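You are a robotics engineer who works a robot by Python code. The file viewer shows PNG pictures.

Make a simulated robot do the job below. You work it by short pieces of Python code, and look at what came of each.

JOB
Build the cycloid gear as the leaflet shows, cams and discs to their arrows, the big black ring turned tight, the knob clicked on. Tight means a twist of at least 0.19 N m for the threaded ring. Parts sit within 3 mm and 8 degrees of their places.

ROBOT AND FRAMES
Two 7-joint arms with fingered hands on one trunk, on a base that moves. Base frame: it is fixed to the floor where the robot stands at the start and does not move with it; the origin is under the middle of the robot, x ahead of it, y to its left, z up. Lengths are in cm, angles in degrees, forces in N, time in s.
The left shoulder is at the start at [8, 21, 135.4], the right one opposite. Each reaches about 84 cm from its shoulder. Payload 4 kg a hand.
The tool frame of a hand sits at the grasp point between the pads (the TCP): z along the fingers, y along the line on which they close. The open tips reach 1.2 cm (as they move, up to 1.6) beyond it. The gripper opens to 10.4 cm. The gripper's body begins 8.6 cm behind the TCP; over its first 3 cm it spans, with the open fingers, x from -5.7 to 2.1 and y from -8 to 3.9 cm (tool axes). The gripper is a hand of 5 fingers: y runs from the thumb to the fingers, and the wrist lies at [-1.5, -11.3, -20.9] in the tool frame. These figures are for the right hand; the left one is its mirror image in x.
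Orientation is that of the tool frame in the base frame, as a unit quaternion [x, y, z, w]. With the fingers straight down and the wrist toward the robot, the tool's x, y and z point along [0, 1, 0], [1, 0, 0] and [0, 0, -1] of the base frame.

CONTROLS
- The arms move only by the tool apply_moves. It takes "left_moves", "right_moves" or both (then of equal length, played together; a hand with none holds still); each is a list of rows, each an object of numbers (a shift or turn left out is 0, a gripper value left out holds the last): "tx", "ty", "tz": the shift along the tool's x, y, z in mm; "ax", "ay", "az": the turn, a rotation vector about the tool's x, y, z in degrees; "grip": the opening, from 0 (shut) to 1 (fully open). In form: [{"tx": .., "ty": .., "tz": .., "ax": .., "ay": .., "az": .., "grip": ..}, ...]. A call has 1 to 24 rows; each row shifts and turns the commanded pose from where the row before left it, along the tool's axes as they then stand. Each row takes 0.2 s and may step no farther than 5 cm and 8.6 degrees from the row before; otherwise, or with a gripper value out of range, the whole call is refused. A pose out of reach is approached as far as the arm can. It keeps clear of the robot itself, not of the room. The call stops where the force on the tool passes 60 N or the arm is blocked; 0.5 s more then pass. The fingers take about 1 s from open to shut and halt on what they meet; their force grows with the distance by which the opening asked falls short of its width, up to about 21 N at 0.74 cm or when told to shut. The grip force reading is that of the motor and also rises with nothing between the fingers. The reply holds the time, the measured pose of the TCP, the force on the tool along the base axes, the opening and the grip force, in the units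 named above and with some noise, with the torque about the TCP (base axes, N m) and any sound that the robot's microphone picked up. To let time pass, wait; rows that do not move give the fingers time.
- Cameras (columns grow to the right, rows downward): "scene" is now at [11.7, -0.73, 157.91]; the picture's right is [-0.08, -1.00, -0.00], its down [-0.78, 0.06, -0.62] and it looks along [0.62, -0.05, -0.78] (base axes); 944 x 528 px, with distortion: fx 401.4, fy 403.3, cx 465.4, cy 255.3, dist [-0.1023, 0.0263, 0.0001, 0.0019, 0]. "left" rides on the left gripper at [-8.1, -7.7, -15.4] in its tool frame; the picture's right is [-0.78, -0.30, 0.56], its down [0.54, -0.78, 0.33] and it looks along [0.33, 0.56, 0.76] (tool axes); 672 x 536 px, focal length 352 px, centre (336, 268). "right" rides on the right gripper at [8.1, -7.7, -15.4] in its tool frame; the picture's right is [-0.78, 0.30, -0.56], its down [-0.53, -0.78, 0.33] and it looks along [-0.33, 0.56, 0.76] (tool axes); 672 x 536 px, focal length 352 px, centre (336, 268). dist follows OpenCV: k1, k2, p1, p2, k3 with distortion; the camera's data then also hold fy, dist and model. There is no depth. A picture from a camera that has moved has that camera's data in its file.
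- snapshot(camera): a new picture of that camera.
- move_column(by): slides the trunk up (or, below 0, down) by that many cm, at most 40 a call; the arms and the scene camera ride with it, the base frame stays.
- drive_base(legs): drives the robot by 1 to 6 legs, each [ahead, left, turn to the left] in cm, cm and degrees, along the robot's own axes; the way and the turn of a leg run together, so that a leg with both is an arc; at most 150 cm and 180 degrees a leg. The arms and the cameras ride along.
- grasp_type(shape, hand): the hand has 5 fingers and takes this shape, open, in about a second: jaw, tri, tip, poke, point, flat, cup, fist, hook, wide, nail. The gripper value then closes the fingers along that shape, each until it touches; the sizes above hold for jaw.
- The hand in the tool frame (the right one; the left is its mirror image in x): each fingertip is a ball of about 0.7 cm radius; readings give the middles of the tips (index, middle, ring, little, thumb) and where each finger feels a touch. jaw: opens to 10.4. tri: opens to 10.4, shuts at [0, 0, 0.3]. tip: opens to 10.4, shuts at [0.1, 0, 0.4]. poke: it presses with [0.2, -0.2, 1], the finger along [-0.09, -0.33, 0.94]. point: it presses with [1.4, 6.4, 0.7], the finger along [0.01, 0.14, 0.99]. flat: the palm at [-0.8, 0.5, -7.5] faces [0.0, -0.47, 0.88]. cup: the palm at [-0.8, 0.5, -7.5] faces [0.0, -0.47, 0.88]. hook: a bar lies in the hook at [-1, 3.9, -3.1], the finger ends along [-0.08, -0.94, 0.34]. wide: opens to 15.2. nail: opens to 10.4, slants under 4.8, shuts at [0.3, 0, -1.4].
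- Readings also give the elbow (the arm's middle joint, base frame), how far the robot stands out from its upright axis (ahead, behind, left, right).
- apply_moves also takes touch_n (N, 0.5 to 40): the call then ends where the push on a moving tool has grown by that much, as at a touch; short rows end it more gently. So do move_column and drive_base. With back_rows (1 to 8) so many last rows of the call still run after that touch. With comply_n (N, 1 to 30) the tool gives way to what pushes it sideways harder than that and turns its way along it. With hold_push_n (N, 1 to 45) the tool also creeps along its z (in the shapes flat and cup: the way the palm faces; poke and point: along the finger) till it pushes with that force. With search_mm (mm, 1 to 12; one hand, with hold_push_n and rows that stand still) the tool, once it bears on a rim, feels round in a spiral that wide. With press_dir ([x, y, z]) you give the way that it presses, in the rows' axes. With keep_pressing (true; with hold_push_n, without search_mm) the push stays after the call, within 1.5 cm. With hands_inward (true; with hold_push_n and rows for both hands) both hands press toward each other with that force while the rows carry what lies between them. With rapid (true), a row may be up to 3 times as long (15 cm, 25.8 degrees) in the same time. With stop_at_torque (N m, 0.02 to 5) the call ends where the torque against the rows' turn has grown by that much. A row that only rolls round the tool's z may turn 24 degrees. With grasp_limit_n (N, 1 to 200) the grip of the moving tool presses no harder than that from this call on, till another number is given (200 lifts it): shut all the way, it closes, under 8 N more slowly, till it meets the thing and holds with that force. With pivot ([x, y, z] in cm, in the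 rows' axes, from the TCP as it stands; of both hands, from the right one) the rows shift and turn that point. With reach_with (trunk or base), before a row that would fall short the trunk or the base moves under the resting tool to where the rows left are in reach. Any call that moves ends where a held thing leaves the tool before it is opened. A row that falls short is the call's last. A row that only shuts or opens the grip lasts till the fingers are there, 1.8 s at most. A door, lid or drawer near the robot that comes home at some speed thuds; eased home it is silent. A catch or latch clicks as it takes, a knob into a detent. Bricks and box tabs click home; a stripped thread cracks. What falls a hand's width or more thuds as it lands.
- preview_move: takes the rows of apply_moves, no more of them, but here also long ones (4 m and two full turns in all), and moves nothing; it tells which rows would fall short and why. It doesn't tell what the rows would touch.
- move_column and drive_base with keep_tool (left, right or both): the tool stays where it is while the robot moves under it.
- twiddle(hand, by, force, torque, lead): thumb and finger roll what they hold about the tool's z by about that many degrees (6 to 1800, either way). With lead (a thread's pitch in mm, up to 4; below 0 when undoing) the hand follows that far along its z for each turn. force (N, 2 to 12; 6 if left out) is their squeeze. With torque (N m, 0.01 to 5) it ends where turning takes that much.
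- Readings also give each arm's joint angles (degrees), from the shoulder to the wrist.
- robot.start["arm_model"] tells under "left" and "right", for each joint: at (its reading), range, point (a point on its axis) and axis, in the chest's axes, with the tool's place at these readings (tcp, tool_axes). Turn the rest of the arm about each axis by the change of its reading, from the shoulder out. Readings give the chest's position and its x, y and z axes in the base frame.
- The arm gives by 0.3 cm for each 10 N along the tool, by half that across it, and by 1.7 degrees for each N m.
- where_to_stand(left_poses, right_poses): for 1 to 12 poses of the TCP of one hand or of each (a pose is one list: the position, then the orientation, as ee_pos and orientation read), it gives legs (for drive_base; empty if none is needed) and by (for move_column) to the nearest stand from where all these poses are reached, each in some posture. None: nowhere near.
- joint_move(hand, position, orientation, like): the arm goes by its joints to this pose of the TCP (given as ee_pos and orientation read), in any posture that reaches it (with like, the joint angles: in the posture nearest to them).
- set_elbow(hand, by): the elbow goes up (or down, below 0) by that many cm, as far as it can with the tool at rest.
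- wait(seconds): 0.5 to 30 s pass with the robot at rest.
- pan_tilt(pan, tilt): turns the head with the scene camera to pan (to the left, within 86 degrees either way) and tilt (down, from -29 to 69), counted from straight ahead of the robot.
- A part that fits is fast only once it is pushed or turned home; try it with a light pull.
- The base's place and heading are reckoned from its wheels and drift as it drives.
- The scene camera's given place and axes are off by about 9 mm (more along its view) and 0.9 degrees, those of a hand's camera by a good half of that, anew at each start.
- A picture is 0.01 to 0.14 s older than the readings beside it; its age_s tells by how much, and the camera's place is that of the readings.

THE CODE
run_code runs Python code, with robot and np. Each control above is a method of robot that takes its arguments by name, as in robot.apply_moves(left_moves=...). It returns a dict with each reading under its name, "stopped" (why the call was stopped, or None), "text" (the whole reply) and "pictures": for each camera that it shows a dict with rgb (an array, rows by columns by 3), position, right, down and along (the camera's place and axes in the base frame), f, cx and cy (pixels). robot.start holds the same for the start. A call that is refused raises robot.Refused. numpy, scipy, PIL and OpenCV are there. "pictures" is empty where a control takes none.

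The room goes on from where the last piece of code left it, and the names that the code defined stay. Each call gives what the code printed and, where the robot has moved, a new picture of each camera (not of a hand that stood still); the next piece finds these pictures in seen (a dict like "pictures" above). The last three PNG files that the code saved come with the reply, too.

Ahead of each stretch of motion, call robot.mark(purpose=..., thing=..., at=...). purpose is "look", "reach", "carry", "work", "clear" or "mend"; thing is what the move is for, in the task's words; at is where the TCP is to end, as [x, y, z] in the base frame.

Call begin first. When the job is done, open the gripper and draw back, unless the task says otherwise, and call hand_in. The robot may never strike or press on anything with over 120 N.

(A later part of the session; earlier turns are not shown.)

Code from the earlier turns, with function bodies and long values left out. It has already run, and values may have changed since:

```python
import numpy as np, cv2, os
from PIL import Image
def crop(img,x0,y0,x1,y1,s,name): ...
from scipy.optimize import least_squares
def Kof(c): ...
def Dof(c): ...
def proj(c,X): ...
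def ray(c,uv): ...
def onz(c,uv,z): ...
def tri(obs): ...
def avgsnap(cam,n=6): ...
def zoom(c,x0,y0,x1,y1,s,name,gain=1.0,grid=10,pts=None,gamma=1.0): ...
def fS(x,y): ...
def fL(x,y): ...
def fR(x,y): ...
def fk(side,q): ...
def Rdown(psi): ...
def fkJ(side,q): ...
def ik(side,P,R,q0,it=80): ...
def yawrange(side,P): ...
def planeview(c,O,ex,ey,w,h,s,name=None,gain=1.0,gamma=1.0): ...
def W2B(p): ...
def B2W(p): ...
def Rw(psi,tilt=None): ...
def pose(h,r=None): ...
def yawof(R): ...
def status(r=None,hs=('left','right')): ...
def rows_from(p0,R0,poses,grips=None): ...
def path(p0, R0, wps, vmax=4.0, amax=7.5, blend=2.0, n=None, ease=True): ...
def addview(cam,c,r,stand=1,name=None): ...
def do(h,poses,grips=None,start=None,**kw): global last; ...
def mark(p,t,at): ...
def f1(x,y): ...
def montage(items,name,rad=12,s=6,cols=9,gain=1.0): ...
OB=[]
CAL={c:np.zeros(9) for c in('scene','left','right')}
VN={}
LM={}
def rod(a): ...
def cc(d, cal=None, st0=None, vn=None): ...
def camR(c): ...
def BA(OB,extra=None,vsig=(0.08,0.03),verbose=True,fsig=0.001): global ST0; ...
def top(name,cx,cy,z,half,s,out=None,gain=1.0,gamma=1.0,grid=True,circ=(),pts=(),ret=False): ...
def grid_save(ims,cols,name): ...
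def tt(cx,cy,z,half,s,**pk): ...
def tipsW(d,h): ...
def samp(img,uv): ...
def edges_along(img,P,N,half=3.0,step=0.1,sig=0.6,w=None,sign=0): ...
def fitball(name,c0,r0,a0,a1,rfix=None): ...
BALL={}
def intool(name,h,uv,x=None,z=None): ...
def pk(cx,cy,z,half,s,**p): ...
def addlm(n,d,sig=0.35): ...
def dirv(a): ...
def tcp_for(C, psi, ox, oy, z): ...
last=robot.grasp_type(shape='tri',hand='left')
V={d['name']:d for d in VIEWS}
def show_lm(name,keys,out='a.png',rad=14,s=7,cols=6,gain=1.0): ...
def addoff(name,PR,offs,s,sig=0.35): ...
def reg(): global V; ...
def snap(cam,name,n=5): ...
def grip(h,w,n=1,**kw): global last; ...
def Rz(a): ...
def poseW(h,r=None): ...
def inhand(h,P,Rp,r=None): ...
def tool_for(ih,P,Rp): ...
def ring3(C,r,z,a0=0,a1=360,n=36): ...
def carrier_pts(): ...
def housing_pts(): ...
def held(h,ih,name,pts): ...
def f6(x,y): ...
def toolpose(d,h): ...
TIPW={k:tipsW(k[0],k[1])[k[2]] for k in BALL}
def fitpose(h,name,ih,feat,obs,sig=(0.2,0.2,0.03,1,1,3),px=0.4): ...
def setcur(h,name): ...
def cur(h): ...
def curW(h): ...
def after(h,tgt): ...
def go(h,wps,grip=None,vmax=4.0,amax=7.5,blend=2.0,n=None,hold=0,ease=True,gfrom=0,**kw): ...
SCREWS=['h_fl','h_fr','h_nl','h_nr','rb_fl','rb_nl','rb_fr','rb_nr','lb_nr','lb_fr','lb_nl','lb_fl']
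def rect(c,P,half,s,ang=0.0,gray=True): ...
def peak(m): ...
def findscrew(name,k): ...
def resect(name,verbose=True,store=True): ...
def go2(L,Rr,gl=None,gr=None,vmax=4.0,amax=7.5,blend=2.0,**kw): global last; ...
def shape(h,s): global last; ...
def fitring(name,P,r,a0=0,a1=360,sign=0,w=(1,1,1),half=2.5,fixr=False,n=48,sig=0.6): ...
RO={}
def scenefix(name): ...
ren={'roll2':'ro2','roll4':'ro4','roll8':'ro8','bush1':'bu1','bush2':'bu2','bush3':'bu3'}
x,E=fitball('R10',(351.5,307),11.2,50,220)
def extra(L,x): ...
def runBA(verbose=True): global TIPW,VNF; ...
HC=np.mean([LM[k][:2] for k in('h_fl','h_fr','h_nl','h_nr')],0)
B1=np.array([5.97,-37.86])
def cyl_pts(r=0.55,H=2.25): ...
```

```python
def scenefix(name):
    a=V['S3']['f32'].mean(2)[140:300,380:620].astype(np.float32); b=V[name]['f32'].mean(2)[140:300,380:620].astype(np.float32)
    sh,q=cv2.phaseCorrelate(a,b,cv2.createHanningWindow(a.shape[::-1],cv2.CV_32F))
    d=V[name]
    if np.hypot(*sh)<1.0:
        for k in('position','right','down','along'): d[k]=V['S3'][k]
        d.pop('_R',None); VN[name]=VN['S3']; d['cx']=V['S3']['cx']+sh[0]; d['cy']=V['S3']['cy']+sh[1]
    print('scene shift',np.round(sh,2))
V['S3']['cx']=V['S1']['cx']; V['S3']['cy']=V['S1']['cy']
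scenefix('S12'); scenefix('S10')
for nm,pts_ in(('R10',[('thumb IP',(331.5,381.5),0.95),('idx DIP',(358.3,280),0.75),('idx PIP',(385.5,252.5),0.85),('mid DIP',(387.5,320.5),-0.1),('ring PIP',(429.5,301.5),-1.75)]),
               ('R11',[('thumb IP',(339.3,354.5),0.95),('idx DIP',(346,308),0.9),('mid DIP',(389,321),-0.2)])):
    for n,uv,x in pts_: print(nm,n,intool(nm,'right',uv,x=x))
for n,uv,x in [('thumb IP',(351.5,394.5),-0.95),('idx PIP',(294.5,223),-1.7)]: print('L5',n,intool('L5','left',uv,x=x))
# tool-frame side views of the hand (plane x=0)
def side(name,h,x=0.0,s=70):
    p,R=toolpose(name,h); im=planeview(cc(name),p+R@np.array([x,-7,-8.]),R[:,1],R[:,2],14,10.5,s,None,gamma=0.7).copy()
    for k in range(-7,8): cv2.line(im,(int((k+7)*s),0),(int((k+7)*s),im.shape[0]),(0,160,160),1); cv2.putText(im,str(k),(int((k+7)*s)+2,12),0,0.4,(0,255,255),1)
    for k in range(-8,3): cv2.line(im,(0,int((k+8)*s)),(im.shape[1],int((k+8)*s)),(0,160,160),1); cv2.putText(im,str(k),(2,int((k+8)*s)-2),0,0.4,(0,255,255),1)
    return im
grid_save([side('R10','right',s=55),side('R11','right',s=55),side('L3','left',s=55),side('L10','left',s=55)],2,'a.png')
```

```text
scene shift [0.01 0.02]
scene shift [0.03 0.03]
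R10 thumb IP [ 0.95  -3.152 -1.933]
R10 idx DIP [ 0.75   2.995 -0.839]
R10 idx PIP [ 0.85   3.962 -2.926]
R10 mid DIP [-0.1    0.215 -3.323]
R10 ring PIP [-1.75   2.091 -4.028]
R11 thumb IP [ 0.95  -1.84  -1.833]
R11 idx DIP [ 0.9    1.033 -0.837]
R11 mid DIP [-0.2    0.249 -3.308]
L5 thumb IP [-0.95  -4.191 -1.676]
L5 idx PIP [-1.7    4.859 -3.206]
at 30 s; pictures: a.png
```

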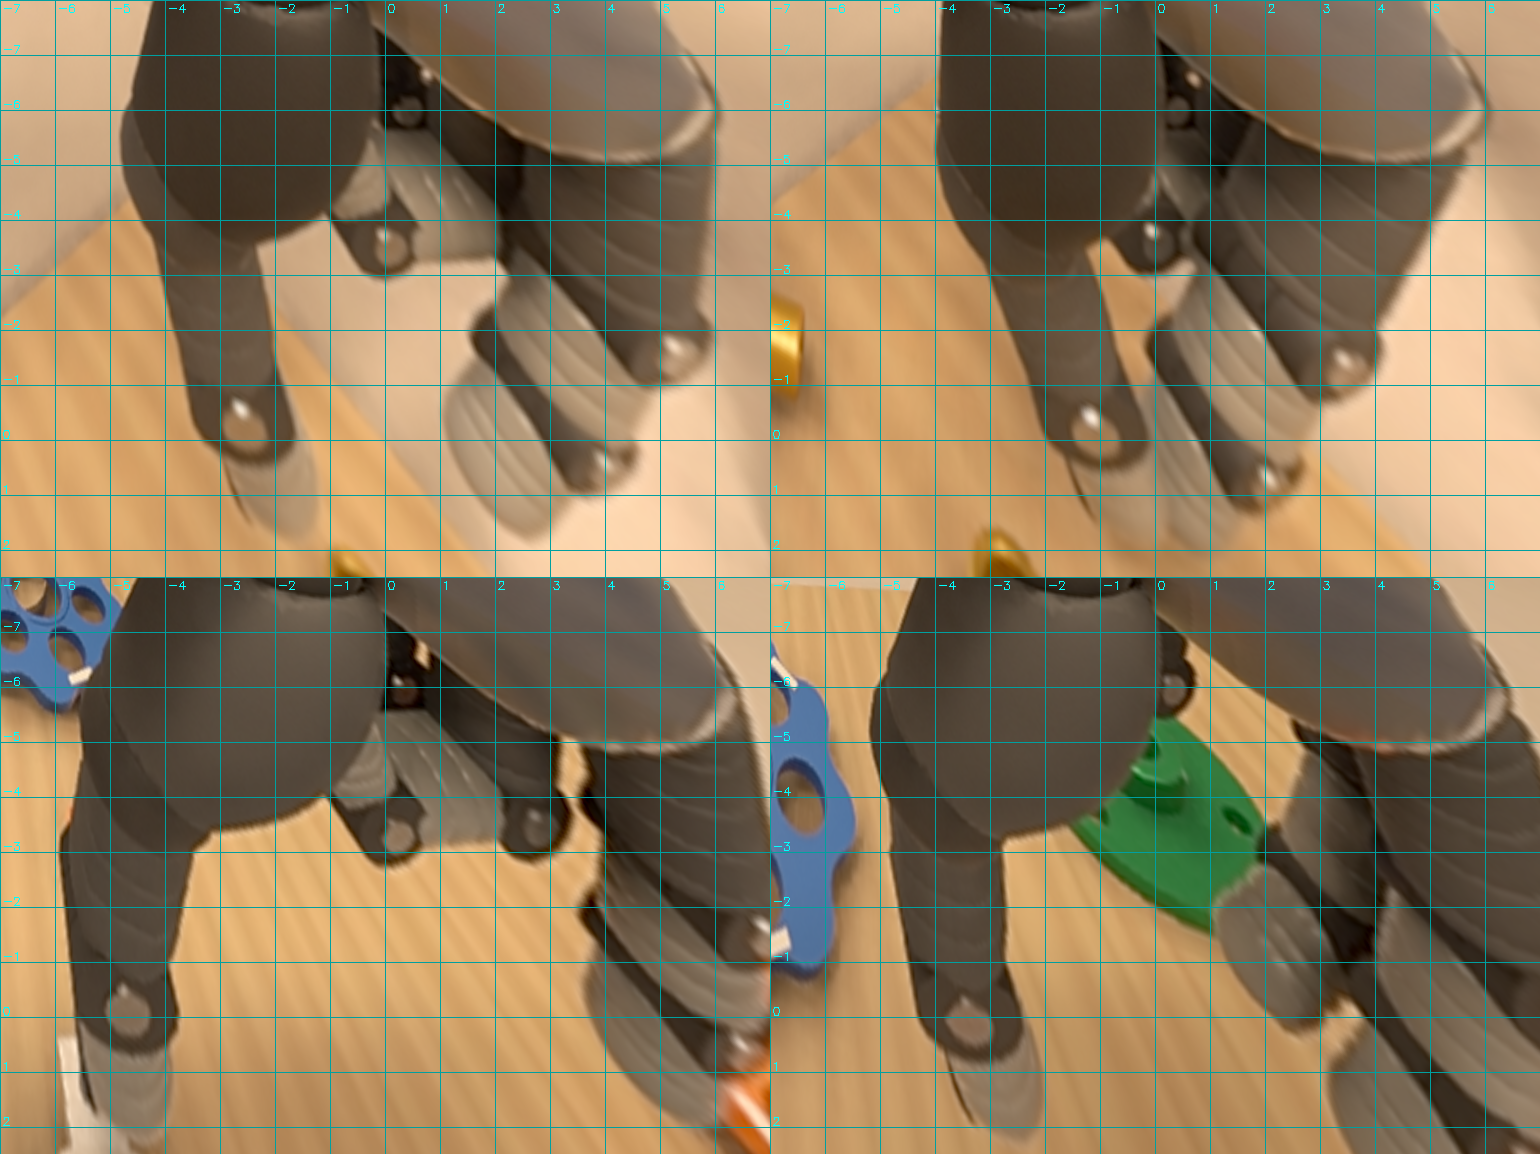

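```python
for i in range(5):
    if 'ro%d'%(i+1) not in LM: pass
LM['ro6']=2*LM['ro7']-LM['ro8']
PRESENT=set('ro%d'%i for i in range(1,11))
def resect(name,verbose=True,store=True,skip=()):
    for it in range(2):
        ob=[]; c=cc(name)
        for k in SCREWS:
            if k in skip: continue
            f=findscrew(name,k)
            if f and f[1]>0.74 and f[3]>4.0: ob.append((k,f[0],0.3 if f[1]>0.85 else 0.5))
        for k in sorted(PRESENT):
            if k in skip: continue
            dist=(LM[k]-c['position'])@c['along']
            if dist<5: continue
            uv=proj(c,LM[k])[0]; rp=0.8*c['f']/dist
            if not(rp<uv[0]<672-rp and rp<uv[1]<536-rp) or rp<7: continue
            f=fitring(name,LM[k],0.52,sign=1,half=max(3,rp*0.22))
            if f and f[2]<0.015 and abs(f[1]-0.51)<0.05 and len(f[3])>36 and np.linalg.norm(f[0]-LM[k])<0.3: ob.append((k,proj(c,f[0])[0],0.3))
        if not ob: print('no marks',name); return
        X=np.array([LM[o[0]] for o in ob]); uv=np.array([o[1] for o in ob]); sg=np.array([o[2] for o in ob])
        f=lambda x:np.r_[((proj(cc(name,vn=x),X)-uv)/sg[:,None]).ravel(),x/np.array([0.035]*3+[0.065]*3)]
        x=least_squares(f,np.zeros(6),loss='soft_l1',f_scale=2).x; VN[name]=x
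    if verbose: print('resect',name,[o[0] for o in ob],x,'res',(proj(cc(name),X)-uv).round(1).ravel())
    if store:
        ks=[o[0] for o in ob]
        OB[:]=[o for o in OB if not(o[0]==name and o[1] in ks)]
        for k,p,s_ in ob: OB.append((name,k,p,s_))
resect('R12'); setcur('right','R12'); print(curW('right')[0])
for k in('bu2','bu3'):
    f=fitring('R12',[*LM[k][:2],82.74],0.55,w=None,half=2.5); g=fitring('R12',[*LM[k][:2],82.74],0.4,sign=1); print(k,LM[k],f[:3],g[:3])
B2=np.array([2.24,-38.39])
mark('reach','second brass bush',(*B2,82.0))
go('right',[((5.7,-37.9,85.3),Rw(20)),((*B2,85.3),Rw(-9)),((*B2,82.0),Rw(-9))],grip=2.4,vmax=2.0,blend=0.7)
status(hs=['right'])
snap('right','R13'); resect('R13'); p,R=toolpose('R13','right'); print(p,(np.r_[B2,82.74]-p)@R)
zoom(V['R13'],290,280,400,390,10,'a.png',gamma=0.9,pts=proj(cc('R13'),np.vstack([np.r_[B2,82.74]+cyl_pts(H=2.2),tipsW('R13','right')])))
```

```text
resect R12 ['ro2', 'ro3', 'ro4', 'ro5'] [-0.002 -0.002  0.003 -0.081 -0.017  0.001] res [ 0.1  0.  -0.1  0.  -0.1 -0.1  0.   0. ]
[  5.971 -37.908  82.61 ]
bu2 [  2.256 -38.402  82.765] (array([  2.32, -38.44,  82.74]), np.float64(0.5245859188156446), np.float64(0.012023211864852779)) (array([  2.221, -38.385,  82.74 ]), np.float64(0.400226329383214), np.float64(0.00526891106831881))
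bu3 [ -4.82  -37.613  82.765] (array([ -4.816, -37.607,  82.74 ]), np.float64(0.5440072972985783), np.float64(0.0027780047838441013)) (array([ -4.818, -37.611,  82.74 ]), np.float64(0.4410338225629239), np.float64(0.0031685396304123037))
right W [  2.35 -38.44  81.99] yaw -9.2 z [-0.002  0.003 -1.   ] F [ 0.3 -0.9  0.2] M [0.   0.04 0.  ] w 2.2 gf 0.0 tip q [-1.5, -2.2, 31.0, 98.4, 14.3, -61.7, -21.6]
   tips [[-0.01, 1.9, 0.38], [-0.89, -0.39, -4.68], [-2.48, -0.62, -5.49], [-3.64, -0.82, -6.19], [0.04, -2.01, 0.3]] {"right joints allow a turn about the tool's z of": [200.0, -190.0]}
t 32.1 stopped None {}
resect R13 ['ro3'] [ 0.002 -0.006  0.003 -0.108 -0.049 -0.037] res [-0.1 -0. ]
[  2.32  -38.394  82.07 ] [-0.007 -0.081 -0.67 ]
at 32 s; pictures: scene, right, a.png
```

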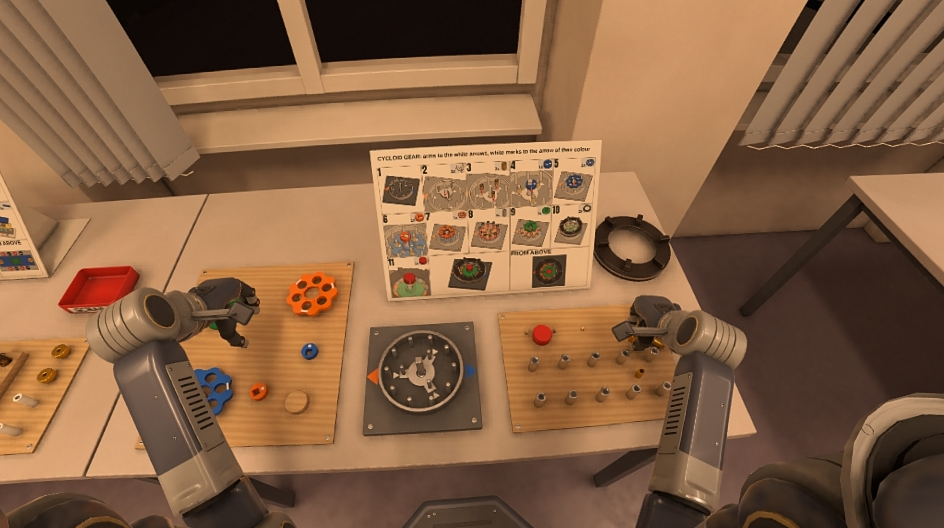

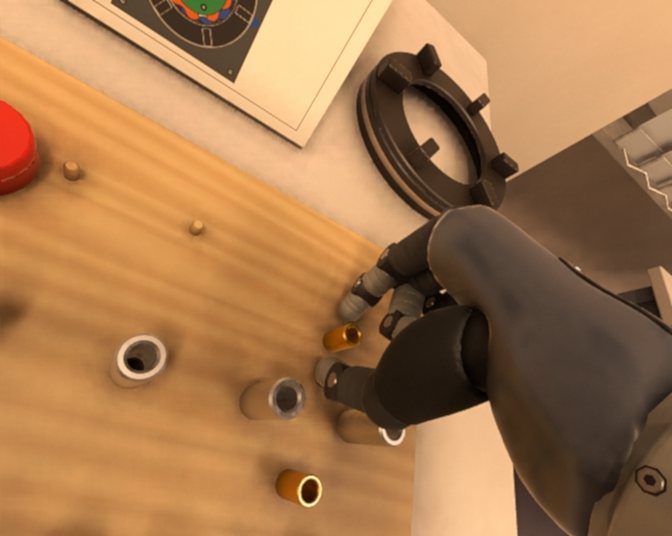

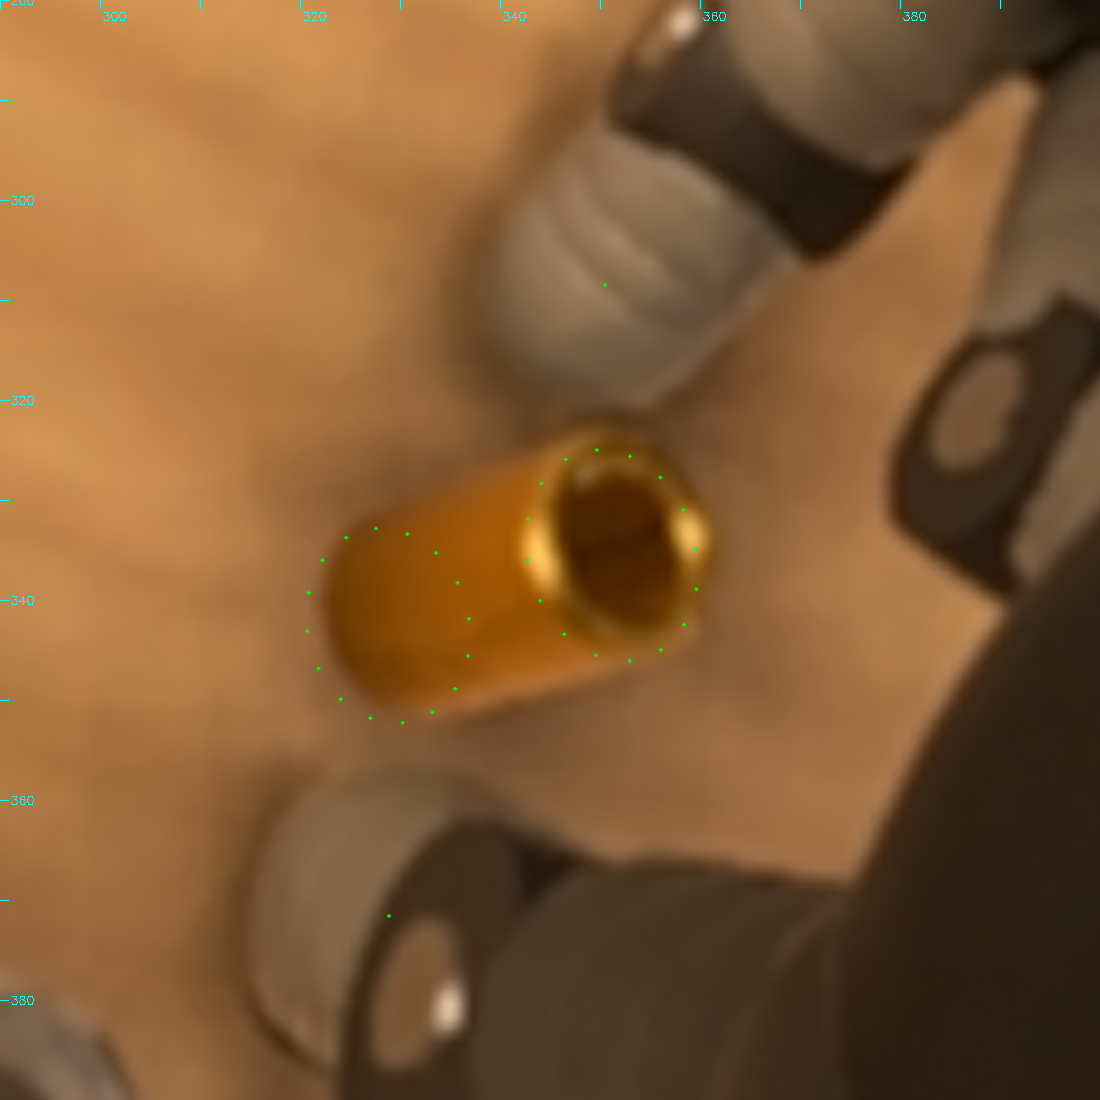

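```python
grip('right',0,grasp_limit_n=4)
status(hs=['right'])
snap('right','R14'); resect('R14'); p,R=toolpose('R14','right'); print(p,(np.r_[B2,82.74]-p)@R)
zoom(V['R14'],290,280,400,390,10,'a.png',gamma=0.9,pts=proj(cc('R14'),np.vstack([np.r_[B2,82.74]+cyl_pts(0.58,H=2.2),tipsW('R14','right')])))
```

```text
right W [  2.35 -38.45  82.04] yaw -9.2 z [-0.     0.004 -1.   ] F [0.7 1.2 1. ] M [-0.03 -0.02  0.02] w 0.45 gf 4.3 tip q [-1.5, -2.2, 31.0, 98.5, 14.3, -61.7, -21.6]
   tips [[0.11, 0.96, 0.52], [-0.85, -0.33, -5.31], [-2.47, -0.66, -5.81], [-3.57, -0.83, -6.59], [-0.02, -1.22, 0.35]] {'right_mean force': [0.15, 0.18, 0.03], 'right_touch': [[0.06, 0.52, 0.45], None, None, None, [-0.02, -0.56, 0.23]], "right joints allow a turn about the tool's z of": [200.0, -190.0]}
t 33.4 stopped None {}
resect R14 ['ro3', 'ro4', 'ro5'] [-0.001 -0.013  0.015 -0.12  -0.027  0.011] res [-0.2 -0.5  2.7  1.2 -1.2 -0.1]
[  2.325 -38.413  82.066] [ 0.011 -0.088 -0.674]
at 33 s; pictures: scene, right, a.png
```

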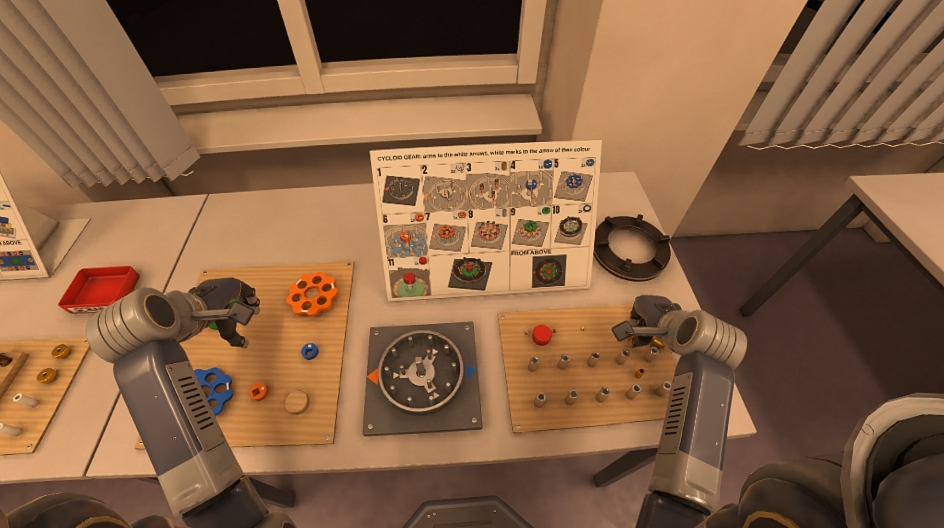

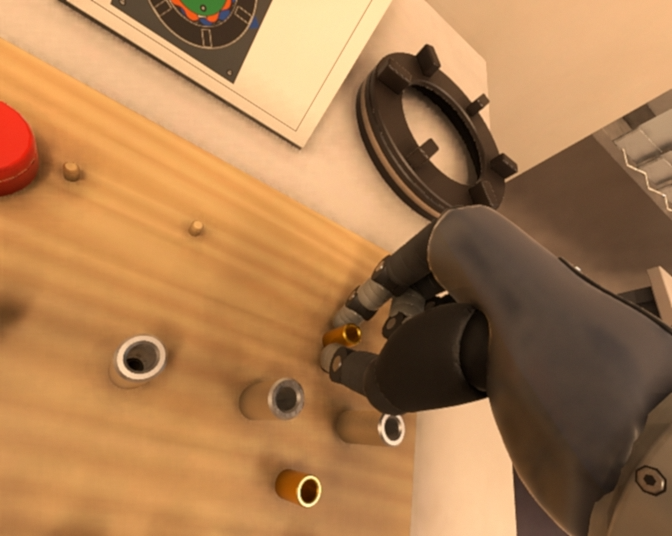

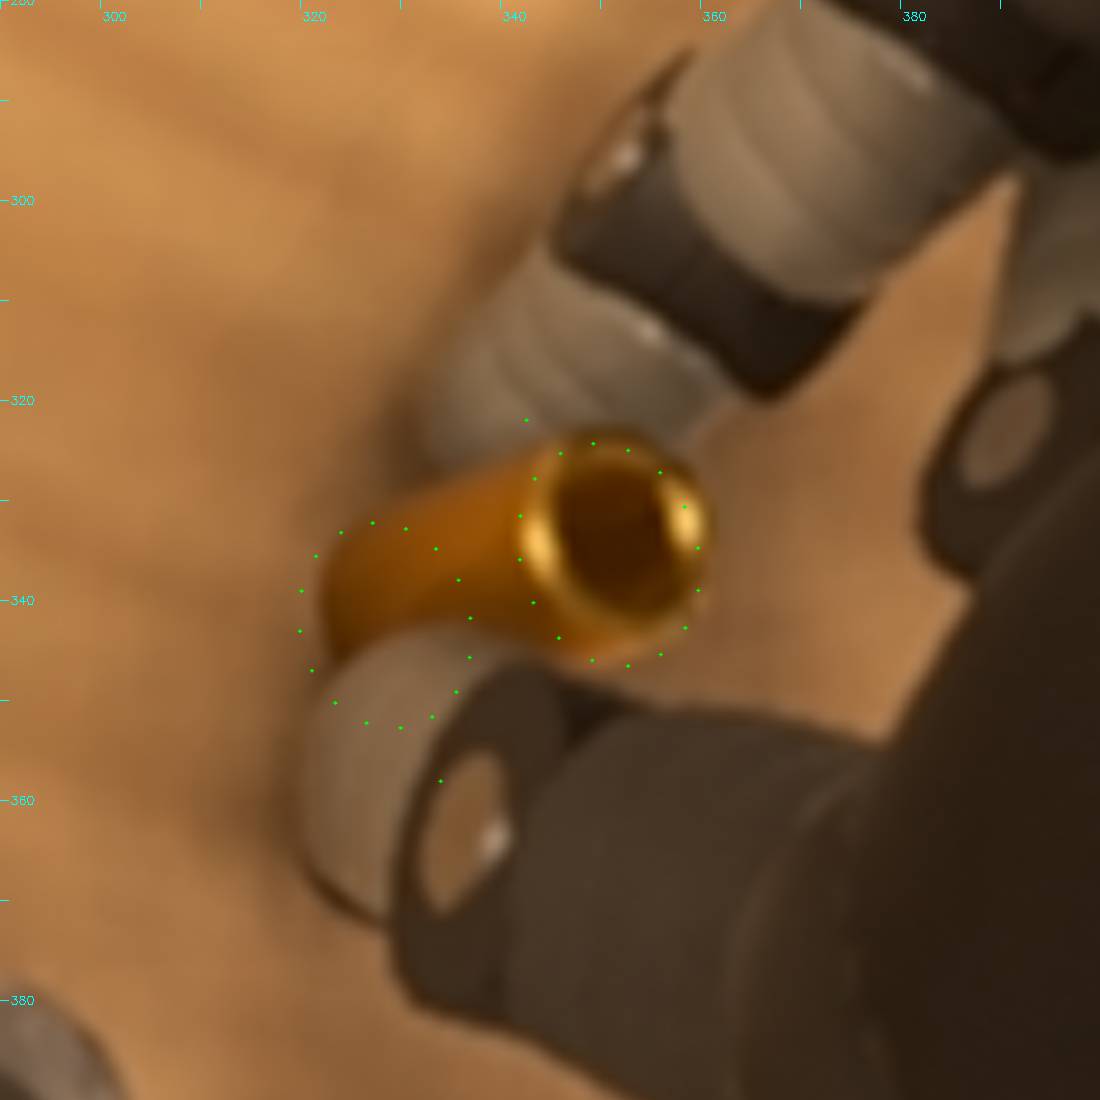

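```python
OB[:]=[o for o in OB if o[0] not in('R14',)]
VN['R14']=VN['R14']*0+np.r_[0,0,0,-0.13,-0.02,0.01]
setcur('right','R13'); p,R=curW('right')
PINC=LM['cC2'].copy(); PINA=LM['cA2'].copy(); PINB=LM['cB2'].copy()
tg=tcp_for(PINC,-30,-0.03,-0.04,87.05)
mark('carry','second bush onto the near right carrier pin',tg-[0,0,2.7])
go('right',[(p+[0,0,6],Rw(-9)),(tg+[0,0,1.2],Rw(-30)),(tg,Rw(-30))],vmax=3.5,blend=1.5)
status(hs=['right'])
snap('right','R15'); resect('R15'); p,R=toolpose('R15','right'); print(p,(PINC-p)@R)
zoom(V['R15'],270,270,400,400,9,'a.png',gamma=0.9,pts=proj(cc('R15'),np.vstack([p+(np.array([-0.03,-0.04,-0.67])+cyl_pts(0.58,H=2.2)*[1,1,-1])@R.T,PINA,PINB,PINC,housing_pts()])))
```

```text
right W [-5.02  0.07 87.11] yaw -30.1 z [-0.002  0.006 -1.   ] F [-0.3  0.5 -0.6] M [ 0.   -0.05  0.01] w 0.52 gf 4.3 tip q [-45.5, 15.4, -16.7, 91.2, -33.7, -104.9, 83.8]
   tips [[0.11, 0.96, 0.52], [-0.91, -0.34, -5.51], [-2.48, -0.62, -6.26], [-3.67, -0.74, -6.72], [-0.02, -1.22, 0.35]] {'right_touch': [[0.1, 0.65, 0.47], None, None, None, [-0.05, -0.61, 0.28]], "right joints allow a turn about the tool's z of": [20.0, -280.0]}
t 37.3 stopped None {}
resect R15 ['h_fl', 'h_fr', 'h_nl', 'h_nr', 'rb_nl'] [-0.02   0.019 -0.008 -0.025  0.056  0.09 ] res [-0.   0.5 -0.2  0.1 -0.2 -0.3  0.3 -0.1  0.1  0.1]
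[-4.954  0.179 87.125] [-0.207  0.063  2.113]
at 37 s; pictures: scene, right, a.png
```

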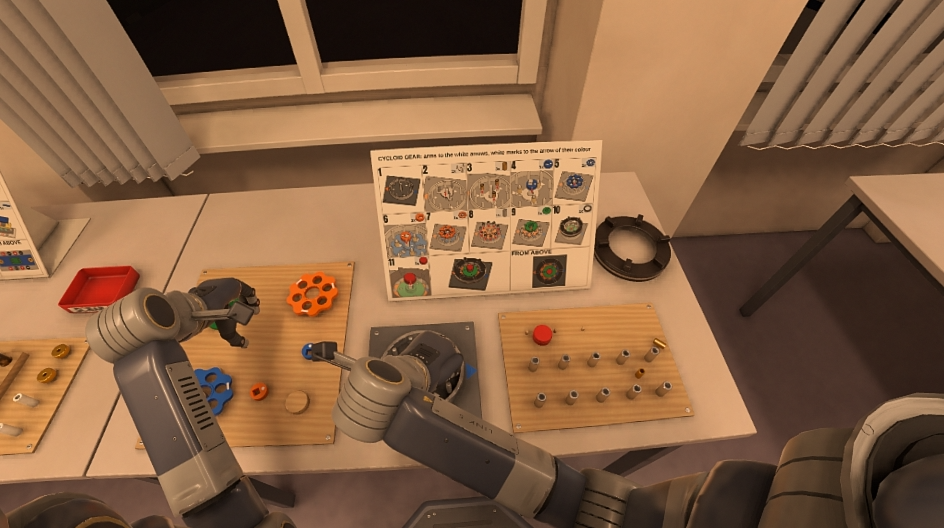

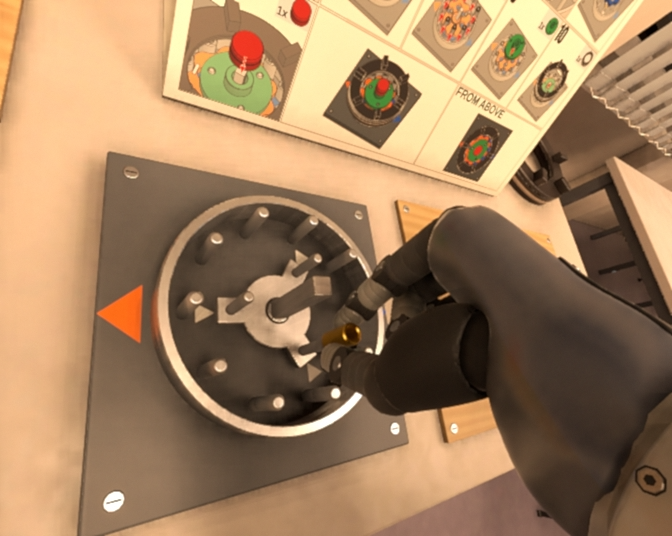

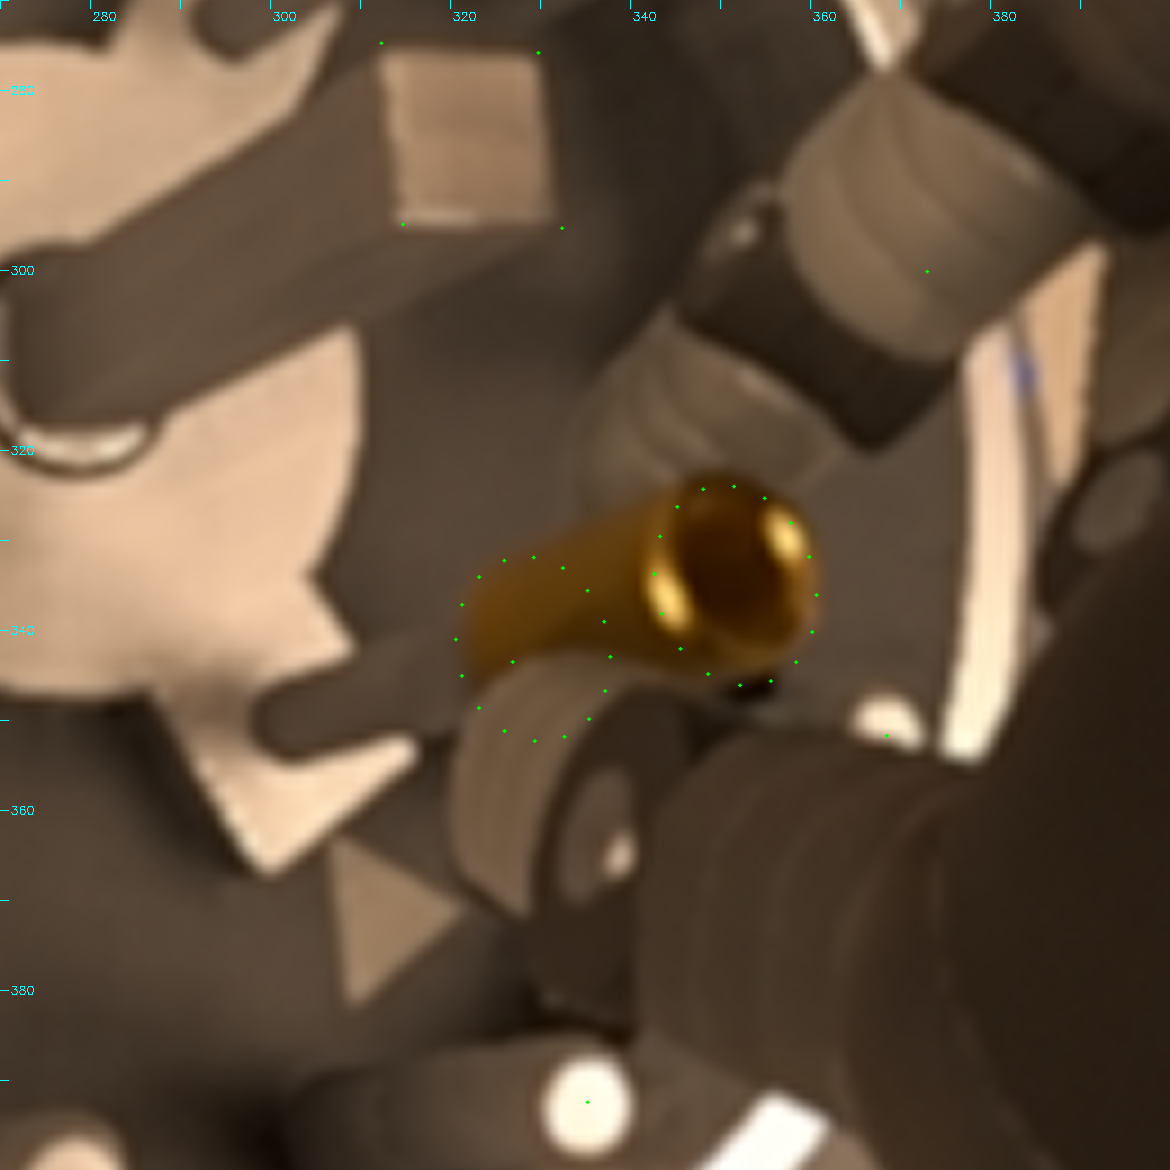

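```python
def cyl_edges(c,T,Bt,r,rin):
    # returns 3D edge points, 3D tangents, labels
    ax=(T-Bt)/np.linalg.norm(T-Bt); vw=c['position']-(T+Bt)/2; e1=vw-ax*(vw@ax); e1/=np.linalg.norm(e1); e2=np.cross(ax,e1)
    P=[];Tn=[];L=[]
    def circ(C,rr,a,lab):
        for t in np.radians(a):
            P.append(C+rr*(np.cos(t)*e1+np.sin(t)*e2)); Tn.append(-np.sin(t)*e1+np.cos(t)*e2); L.append(lab)
    circ(T,rin,np.arange(0,360,12),0); circ(T-0.03*ax,r,np.arange(100,261,10),1); circ(Bt+0.02*ax,r,np.arange(-85,86,7),2)
    for sg in(-1,1):
        for f in np.linspace(0.05,0.95,22): P.append(Bt+f*(T-Bt)+sg*r*e2); Tn.append(ax); L.append(3)
    return np.array(P),np.array(Tn),np.array(L)
def fitcyl(name,h,T0,B0,r,rin,Ln,out=None,mask=None,w=None,sT=0.25,sz=0.03,half=3.0):
    c=cc(name); p,R=toolpose(name,h); x0=np.r_[T0,B0[:2]].astype(float); x=x0.copy()
    def ends(x):
        T=x[:3]; dz=np.sqrt(Ln**2-np.sum((x[3:5]-x[:2])**2)); return T,np.r_[x[3:5],x[2]+dz]
    def model(x):
        T,B=ends(x); P,Tn,L=cyl_edges(c,p+R@T,p+R@B,r,rin); U=proj(c,P); t=proj(c,P+0.01*Tn)-U
        N=np.c_[t[:,1],-t[:,0]]; return U,N/np.linalg.norm(N,axis=1)[:,None],L
    for it in range(5):
        U,N,L=model(x); E,m,ok=edges_along(c['f32'],U,N,half=half if it<2 else 1.6,w=w)
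        if mask is not None: ok&=~mask(U)
        wt=np.clip(m/6,0,1)*ok*np.array([0.7,0.5,1,1])[L]
        f=lambda y:np.r_[wt*np.sum((model(y)[0]-E)*N,1)/0.5,(y-x0)/np.array([sT,sT,sz,sT,sT])]
        x=least_squares(f,x,loss='cauchy',f_scale=1.0).x
    T,B=ends(x); U,N,L=model(x)
    if out:
        mid=U.mean(0); hw=max(32,abs(U-mid).max()+12); s=int(700/(2*hw)*1.0)
        im=zoom(V[name],mid[0]-hw,mid[1]-hw,mid[0]+hw,mid[1]+hw,s,None,gamma=0.7,pts=U[wt>0.15])
        if isinstance(out,str): Image.fromarray(im).save(out)
        else: out.append(im)
    return T,B
def thumbmask(poly):
    poly=np.array(poly,np.float32)
    return lambda U:np.array([cv2.pointPolygonTest(poly,(float(a),float(b)),True)>-1.5 for a,b in U])
TMB=thumbmask([(320,352),(324,346),(332,342),(342,344),(352,349),(380,352),(380,390),(320,390)])
runBA(False); print(CAL); HC=np.mean([LM[k][:2] for k in('h_fl','h_fr','h_nl','h_nr')],0); print(HC)
ims=[]
for nm in('R13','R14','R15'):
    T,B=fitcyl(nm,'right',[-0.05,0,-0.67],[-0.05,-0.04],0.575,0.42,2.2,out=ims,mask=None if nm=='R13' else TMB); print(nm,T,B)
grid_save(ims,3,'a.png')
zoom(V['R15'],205,240,345,380,8,'b.png',gamma=0.8,pts=proj(cc('R15'),np.array([LM[k] for k in('cA2','cB2','cC2')])))
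```

```text
{'scene': array([-0.363, -0.273, -0.076,  0.276,  0.126, -0.564, -0.   , -0.037, -0.024]), 'left': array([ 0.314,  0.082, -0.271,  0.328,  0.247, -0.576, -0.   ,  0.032,  0.019]), 'right': array([-0.   , -0.661, -0.398, -0.307, -0.195, -0.214, -0.   , -0.317, -0.203])}
[-2.267  1.459]
R13 [ 0.    -0.101 -0.684] [-0.063  0.024  1.511]
R14 [ 0.013 -0.023 -0.669] [-0.043  0.028  1.53 ]
R15 [ 0.063  0.022 -0.674] [-0.046 -0.021  1.523]
Traceback (most recent call last):
  File "code38", line 41, in <module>
    grid_save(ims,3,'a.png')
    ~~~~~~~~~^^^^^^^^^^^^^^^
  File "code11", line 17, in grid_save
    ims=list(ims); h=min(i.shape[0] for i in ims); w=min(i.shape[1] for i in ims); ims=[i[:h,:w] for i in ims]
                     ~~~^^^^^^^^^^^^^^^^^^^^^^^^^
ValueError: min() iterable argument is empty
at 37 s; pictures: none, as the robot has not moved
```

```python
_fitcyl=fitcyl
ims=[None]
for nm in('R13','R14','R15'):
    T,B=fitcyl(nm,'right',[-0.05,0,-0.67],[-0.05,-0.04],0.575,0.42,2.2,out=ims,mask=None if nm=='R13' else TMB); print(nm,T,B)
grid_save(ims[1:],2,'a.png')
zoom(V['R15'],205,240,345,380,8,'b.png',gamma=0.8,pts=proj(cc('R15'),np.array([LM[k] for k in('cA2','cB2','cC2')]+[LM['cC2']-[0,0,z] for z in(1,2,3.07)])))
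p,R=toolpose('R15','right'); print((LM['cC2']-p)@R, p, LM['cC2'])
```

```text
R13 [ 0.    -0.101 -0.684] [-0.063  0.024  1.511]
R14 [ 0.013 -0.023 -0.669] [-0.043  0.028  1.53 ]
R15 [ 0.063  0.022 -0.674] [-0.046 -0.021  1.523]
[-0.205  0.056  2.13 ] [-4.952  0.162 87.15 ] [-5.012 -0.03  85.018]
at 37 s; pictures: a.png, b.png
```

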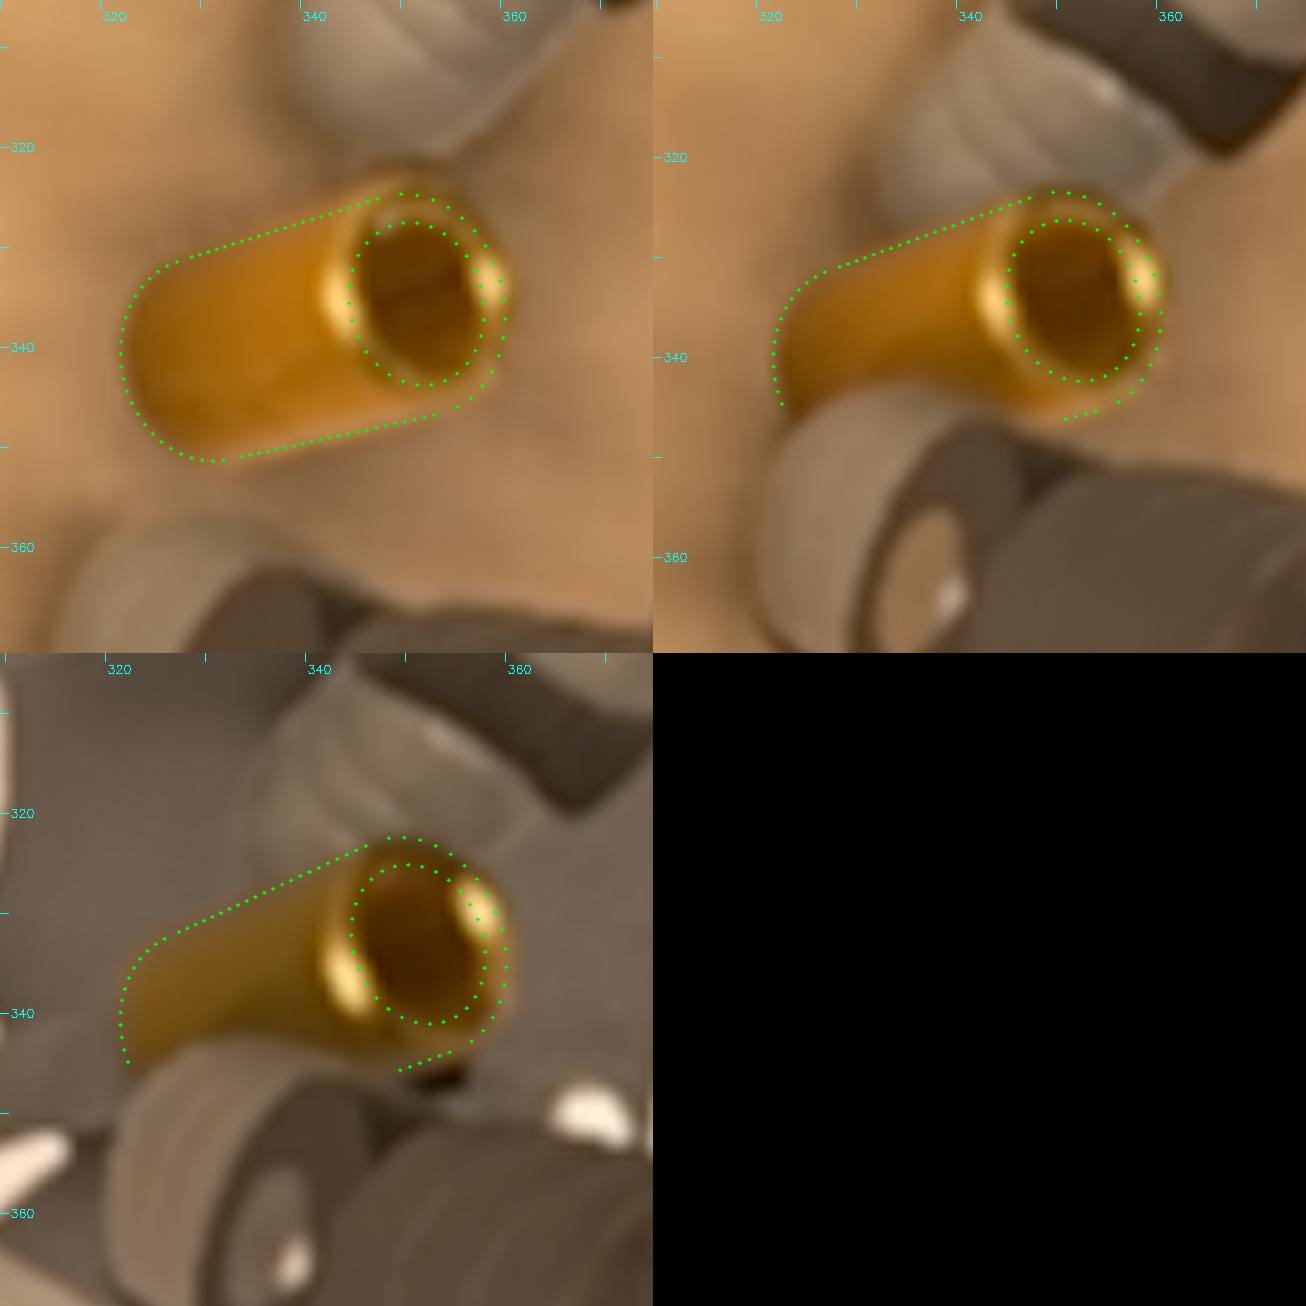

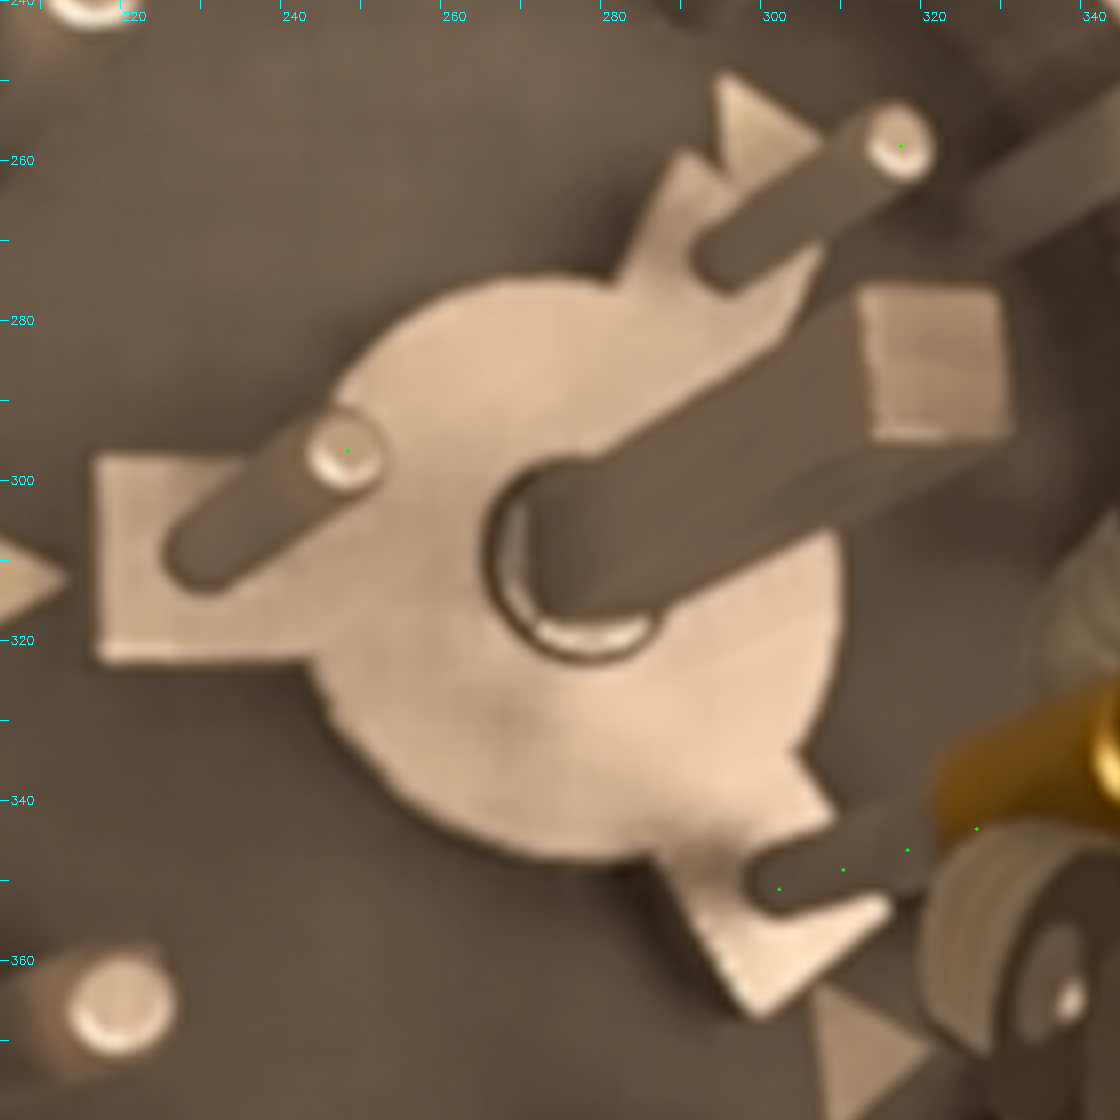

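```python
setcur('right','R15'); p,R=curW('right'); R1=cur('right')[1]
d=R@np.array([-0.16,0.14,0]); d[2]=0
go('right',[(p+d+[0,0,-0.25],R1),(p+d+[0,0,-1.25],R1)],vmax=0.3,blend=0.05,touch_n=2.5,ease=False)
status(hs=['right'])
snap('right','R16'); resect('R16'); p,R=toolpose('R16','right'); print(p,(LM['cC2']-p)@R)
T,B=fitcyl('R16','right',[0.05,0,-0.67],[-0.05,-0.04],0.575,0.42,2.2,out='a.png',mask=TMB); print(T,B)
```

```text
right W [-4.88 -0.29 85.78] yaw -30.1 z [-0.002  0.006 -1.   ] F [ 0.2 -0.4 -0.2] M [ 0.02 -0.02 -0.02] w 0.52 gf 3.7 tip q [-45.0, 14.0, -16.5, 90.1, -33.7, -102.6, 84.6]
   tips [[0.11, 0.96, 0.52], [-0.91, -0.34, -5.51], [-2.48, -0.62, -6.26], [-3.67, -0.74, -6.72], [-0.02, -1.22, 0.35]] {'right_touch': [[0.07, 0.62, 0.43], None, None, None, [0.01, -0.59, 0.33]], "right joints allow a turn about the tool's z of": [130.0, -280.0]}
t 38.8 stopped None {}
resect R16 ['h_fl', 'h_fr', 'h_nl', 'h_nr', 'rb_fl', 'rb_nl'] [ 0.008 -0.013  0.009 -0.065 -0.068 -0.002] res [ 0.  -0.1 -0.1 -0.1 -0.   0.   0.1 -0.1  0.2  0.2 -0.2  0. ]
[-4.81  -0.202 85.861] [ 0.045 -0.254  0.844]
[ 0.045  0.005 -0.677] [-0.044 -0.018  1.521]
at 39 s; pictures: scene, right, a.png
```

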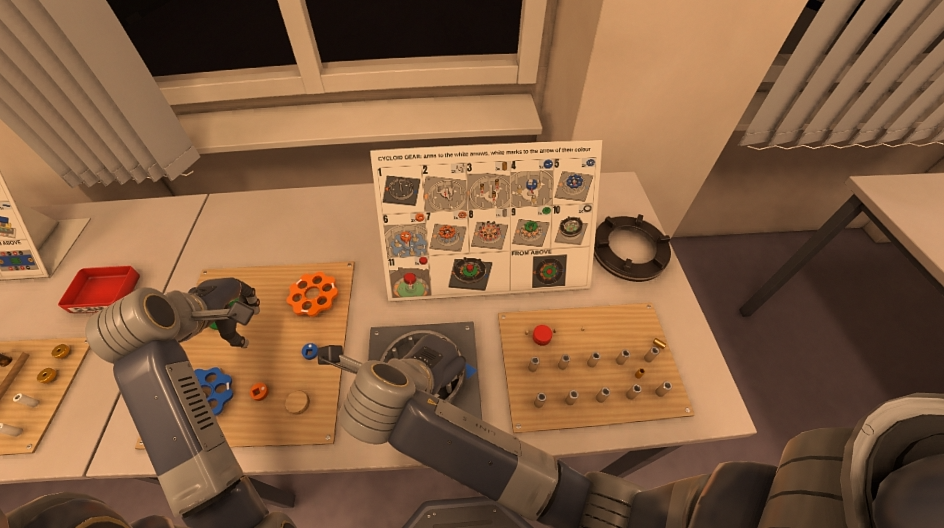

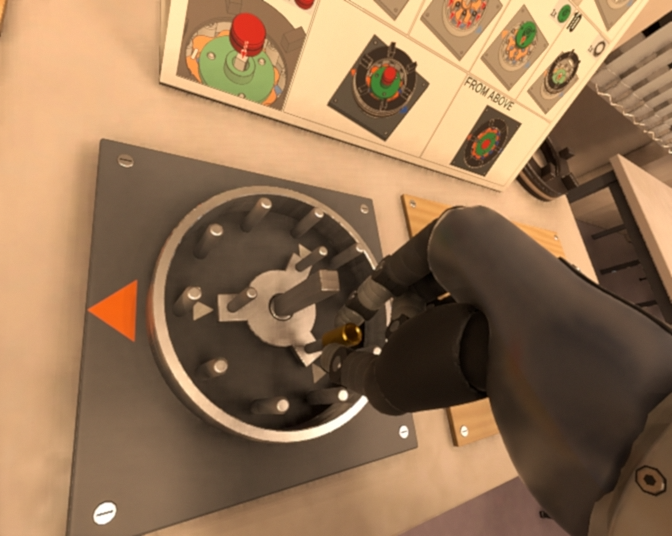

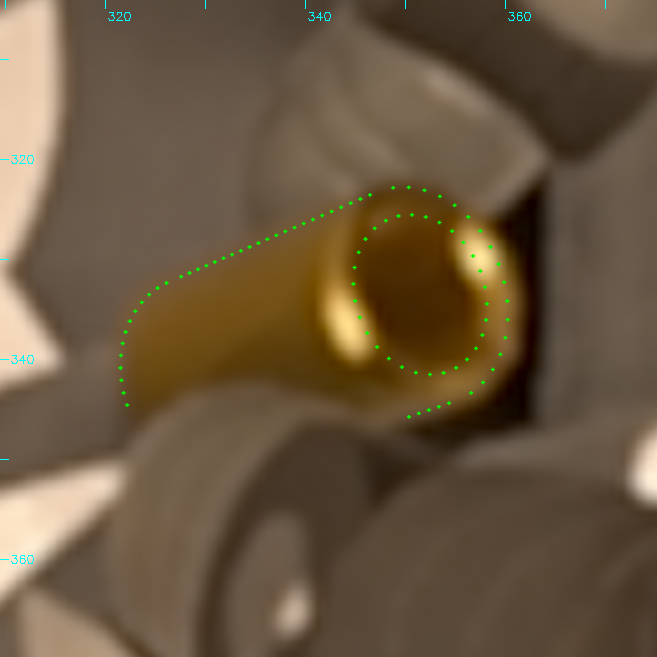

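```python
def pintop(name,P,r=0.3):
    f=fitring(name,P,r,w=None,half=2.5); return f
zoom(V['R16'],205,240,345,380,8,'b.png',gamma=0.8,pts=proj(cc('R16'),np.array([LM[k] for k in('cA2','cB2','cC2')]+[LM['cC2']-[0,0,z] for z in(1,2,3.07)])))
def carrier_fit(name,x0,z=81.93,out=None,skip=None):
    # plate outline: round arcs and arm sides/ends at the plate's top
    P=[];Tn=[]
    for k in range(3):
        Q=Rz(120*k)
        for a in np.radians(np.arange(22,99,4)): P.append(Q@[2.42*np.cos(a),2.42*np.sin(a),0]); Tn.append(Q@[-np.sin(a),np.cos(a),0])
        for t in np.linspace(2.5,3.75,8):
            for sg in(-1,1): P.append(Q@[t,0.7*sg,0]); Tn.append(Q@[-sg,0,0])
        for t in np.linspace(-0.6,0.6,7): P.append(Q@[3.85,t,0]); Tn.append(Q@[0,1,0])
    P=np.array(P);Tn=np.array(Tn); c=cc(name); x=np.array(x0,float)
    def model(x):
        X=np.r_[x[:2],z]+P@Rz(x[2]).T; U=proj(c,X); t=proj(c,X+0.01*Tn@Rz(x[2]).T)-U; N=np.c_[t[:,1],-t[:,0]]; N/=np.linalg.norm(N,axis=1)[:,None]
        o=proj(c,X+0.01*np.cross(Tn@Rz(x[2]).T,[0,0,1]))-U; return U,N*np.sign(np.sum(N*o,1))[:,None]
    for it in range(5):
        U,N=model(x); E,m,ok=edges_along(c['f32'],U,N,half=4 if it<2 else 2,w=(1/3,1/3,1/3),sign=-1); wt=ok*(m>12)
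        x=least_squares(lambda y:wt*np.sum((model(y)[0]-E)*N,1)/0.5,x,loss='cauchy').x
    if out:
        U,N=model(x); mid=U.mean(0); zoom(V[name],mid[0]-70,mid[1]-70,mid[0]+70,mid[1]+70,7,out,pts=U[wt>0])
    return x,wt.sum()
print(carrier_fit('L9',[-2.3,1.5,90])); print(carrier_fit('R15',[-2.3,1.5,90])); print(carrier_fit('R16',[-2.3,1.5,91],out='a.png'))
```

```text
(array([-2.281,  1.486, 90.644]), np.int64(104))
(array([-2.284,  1.523, 91.094]), np.int64(108))
(array([-2.247,  1.486, 89.978]), np.int64(110))
at 39 s; pictures: b.png, a.png
```

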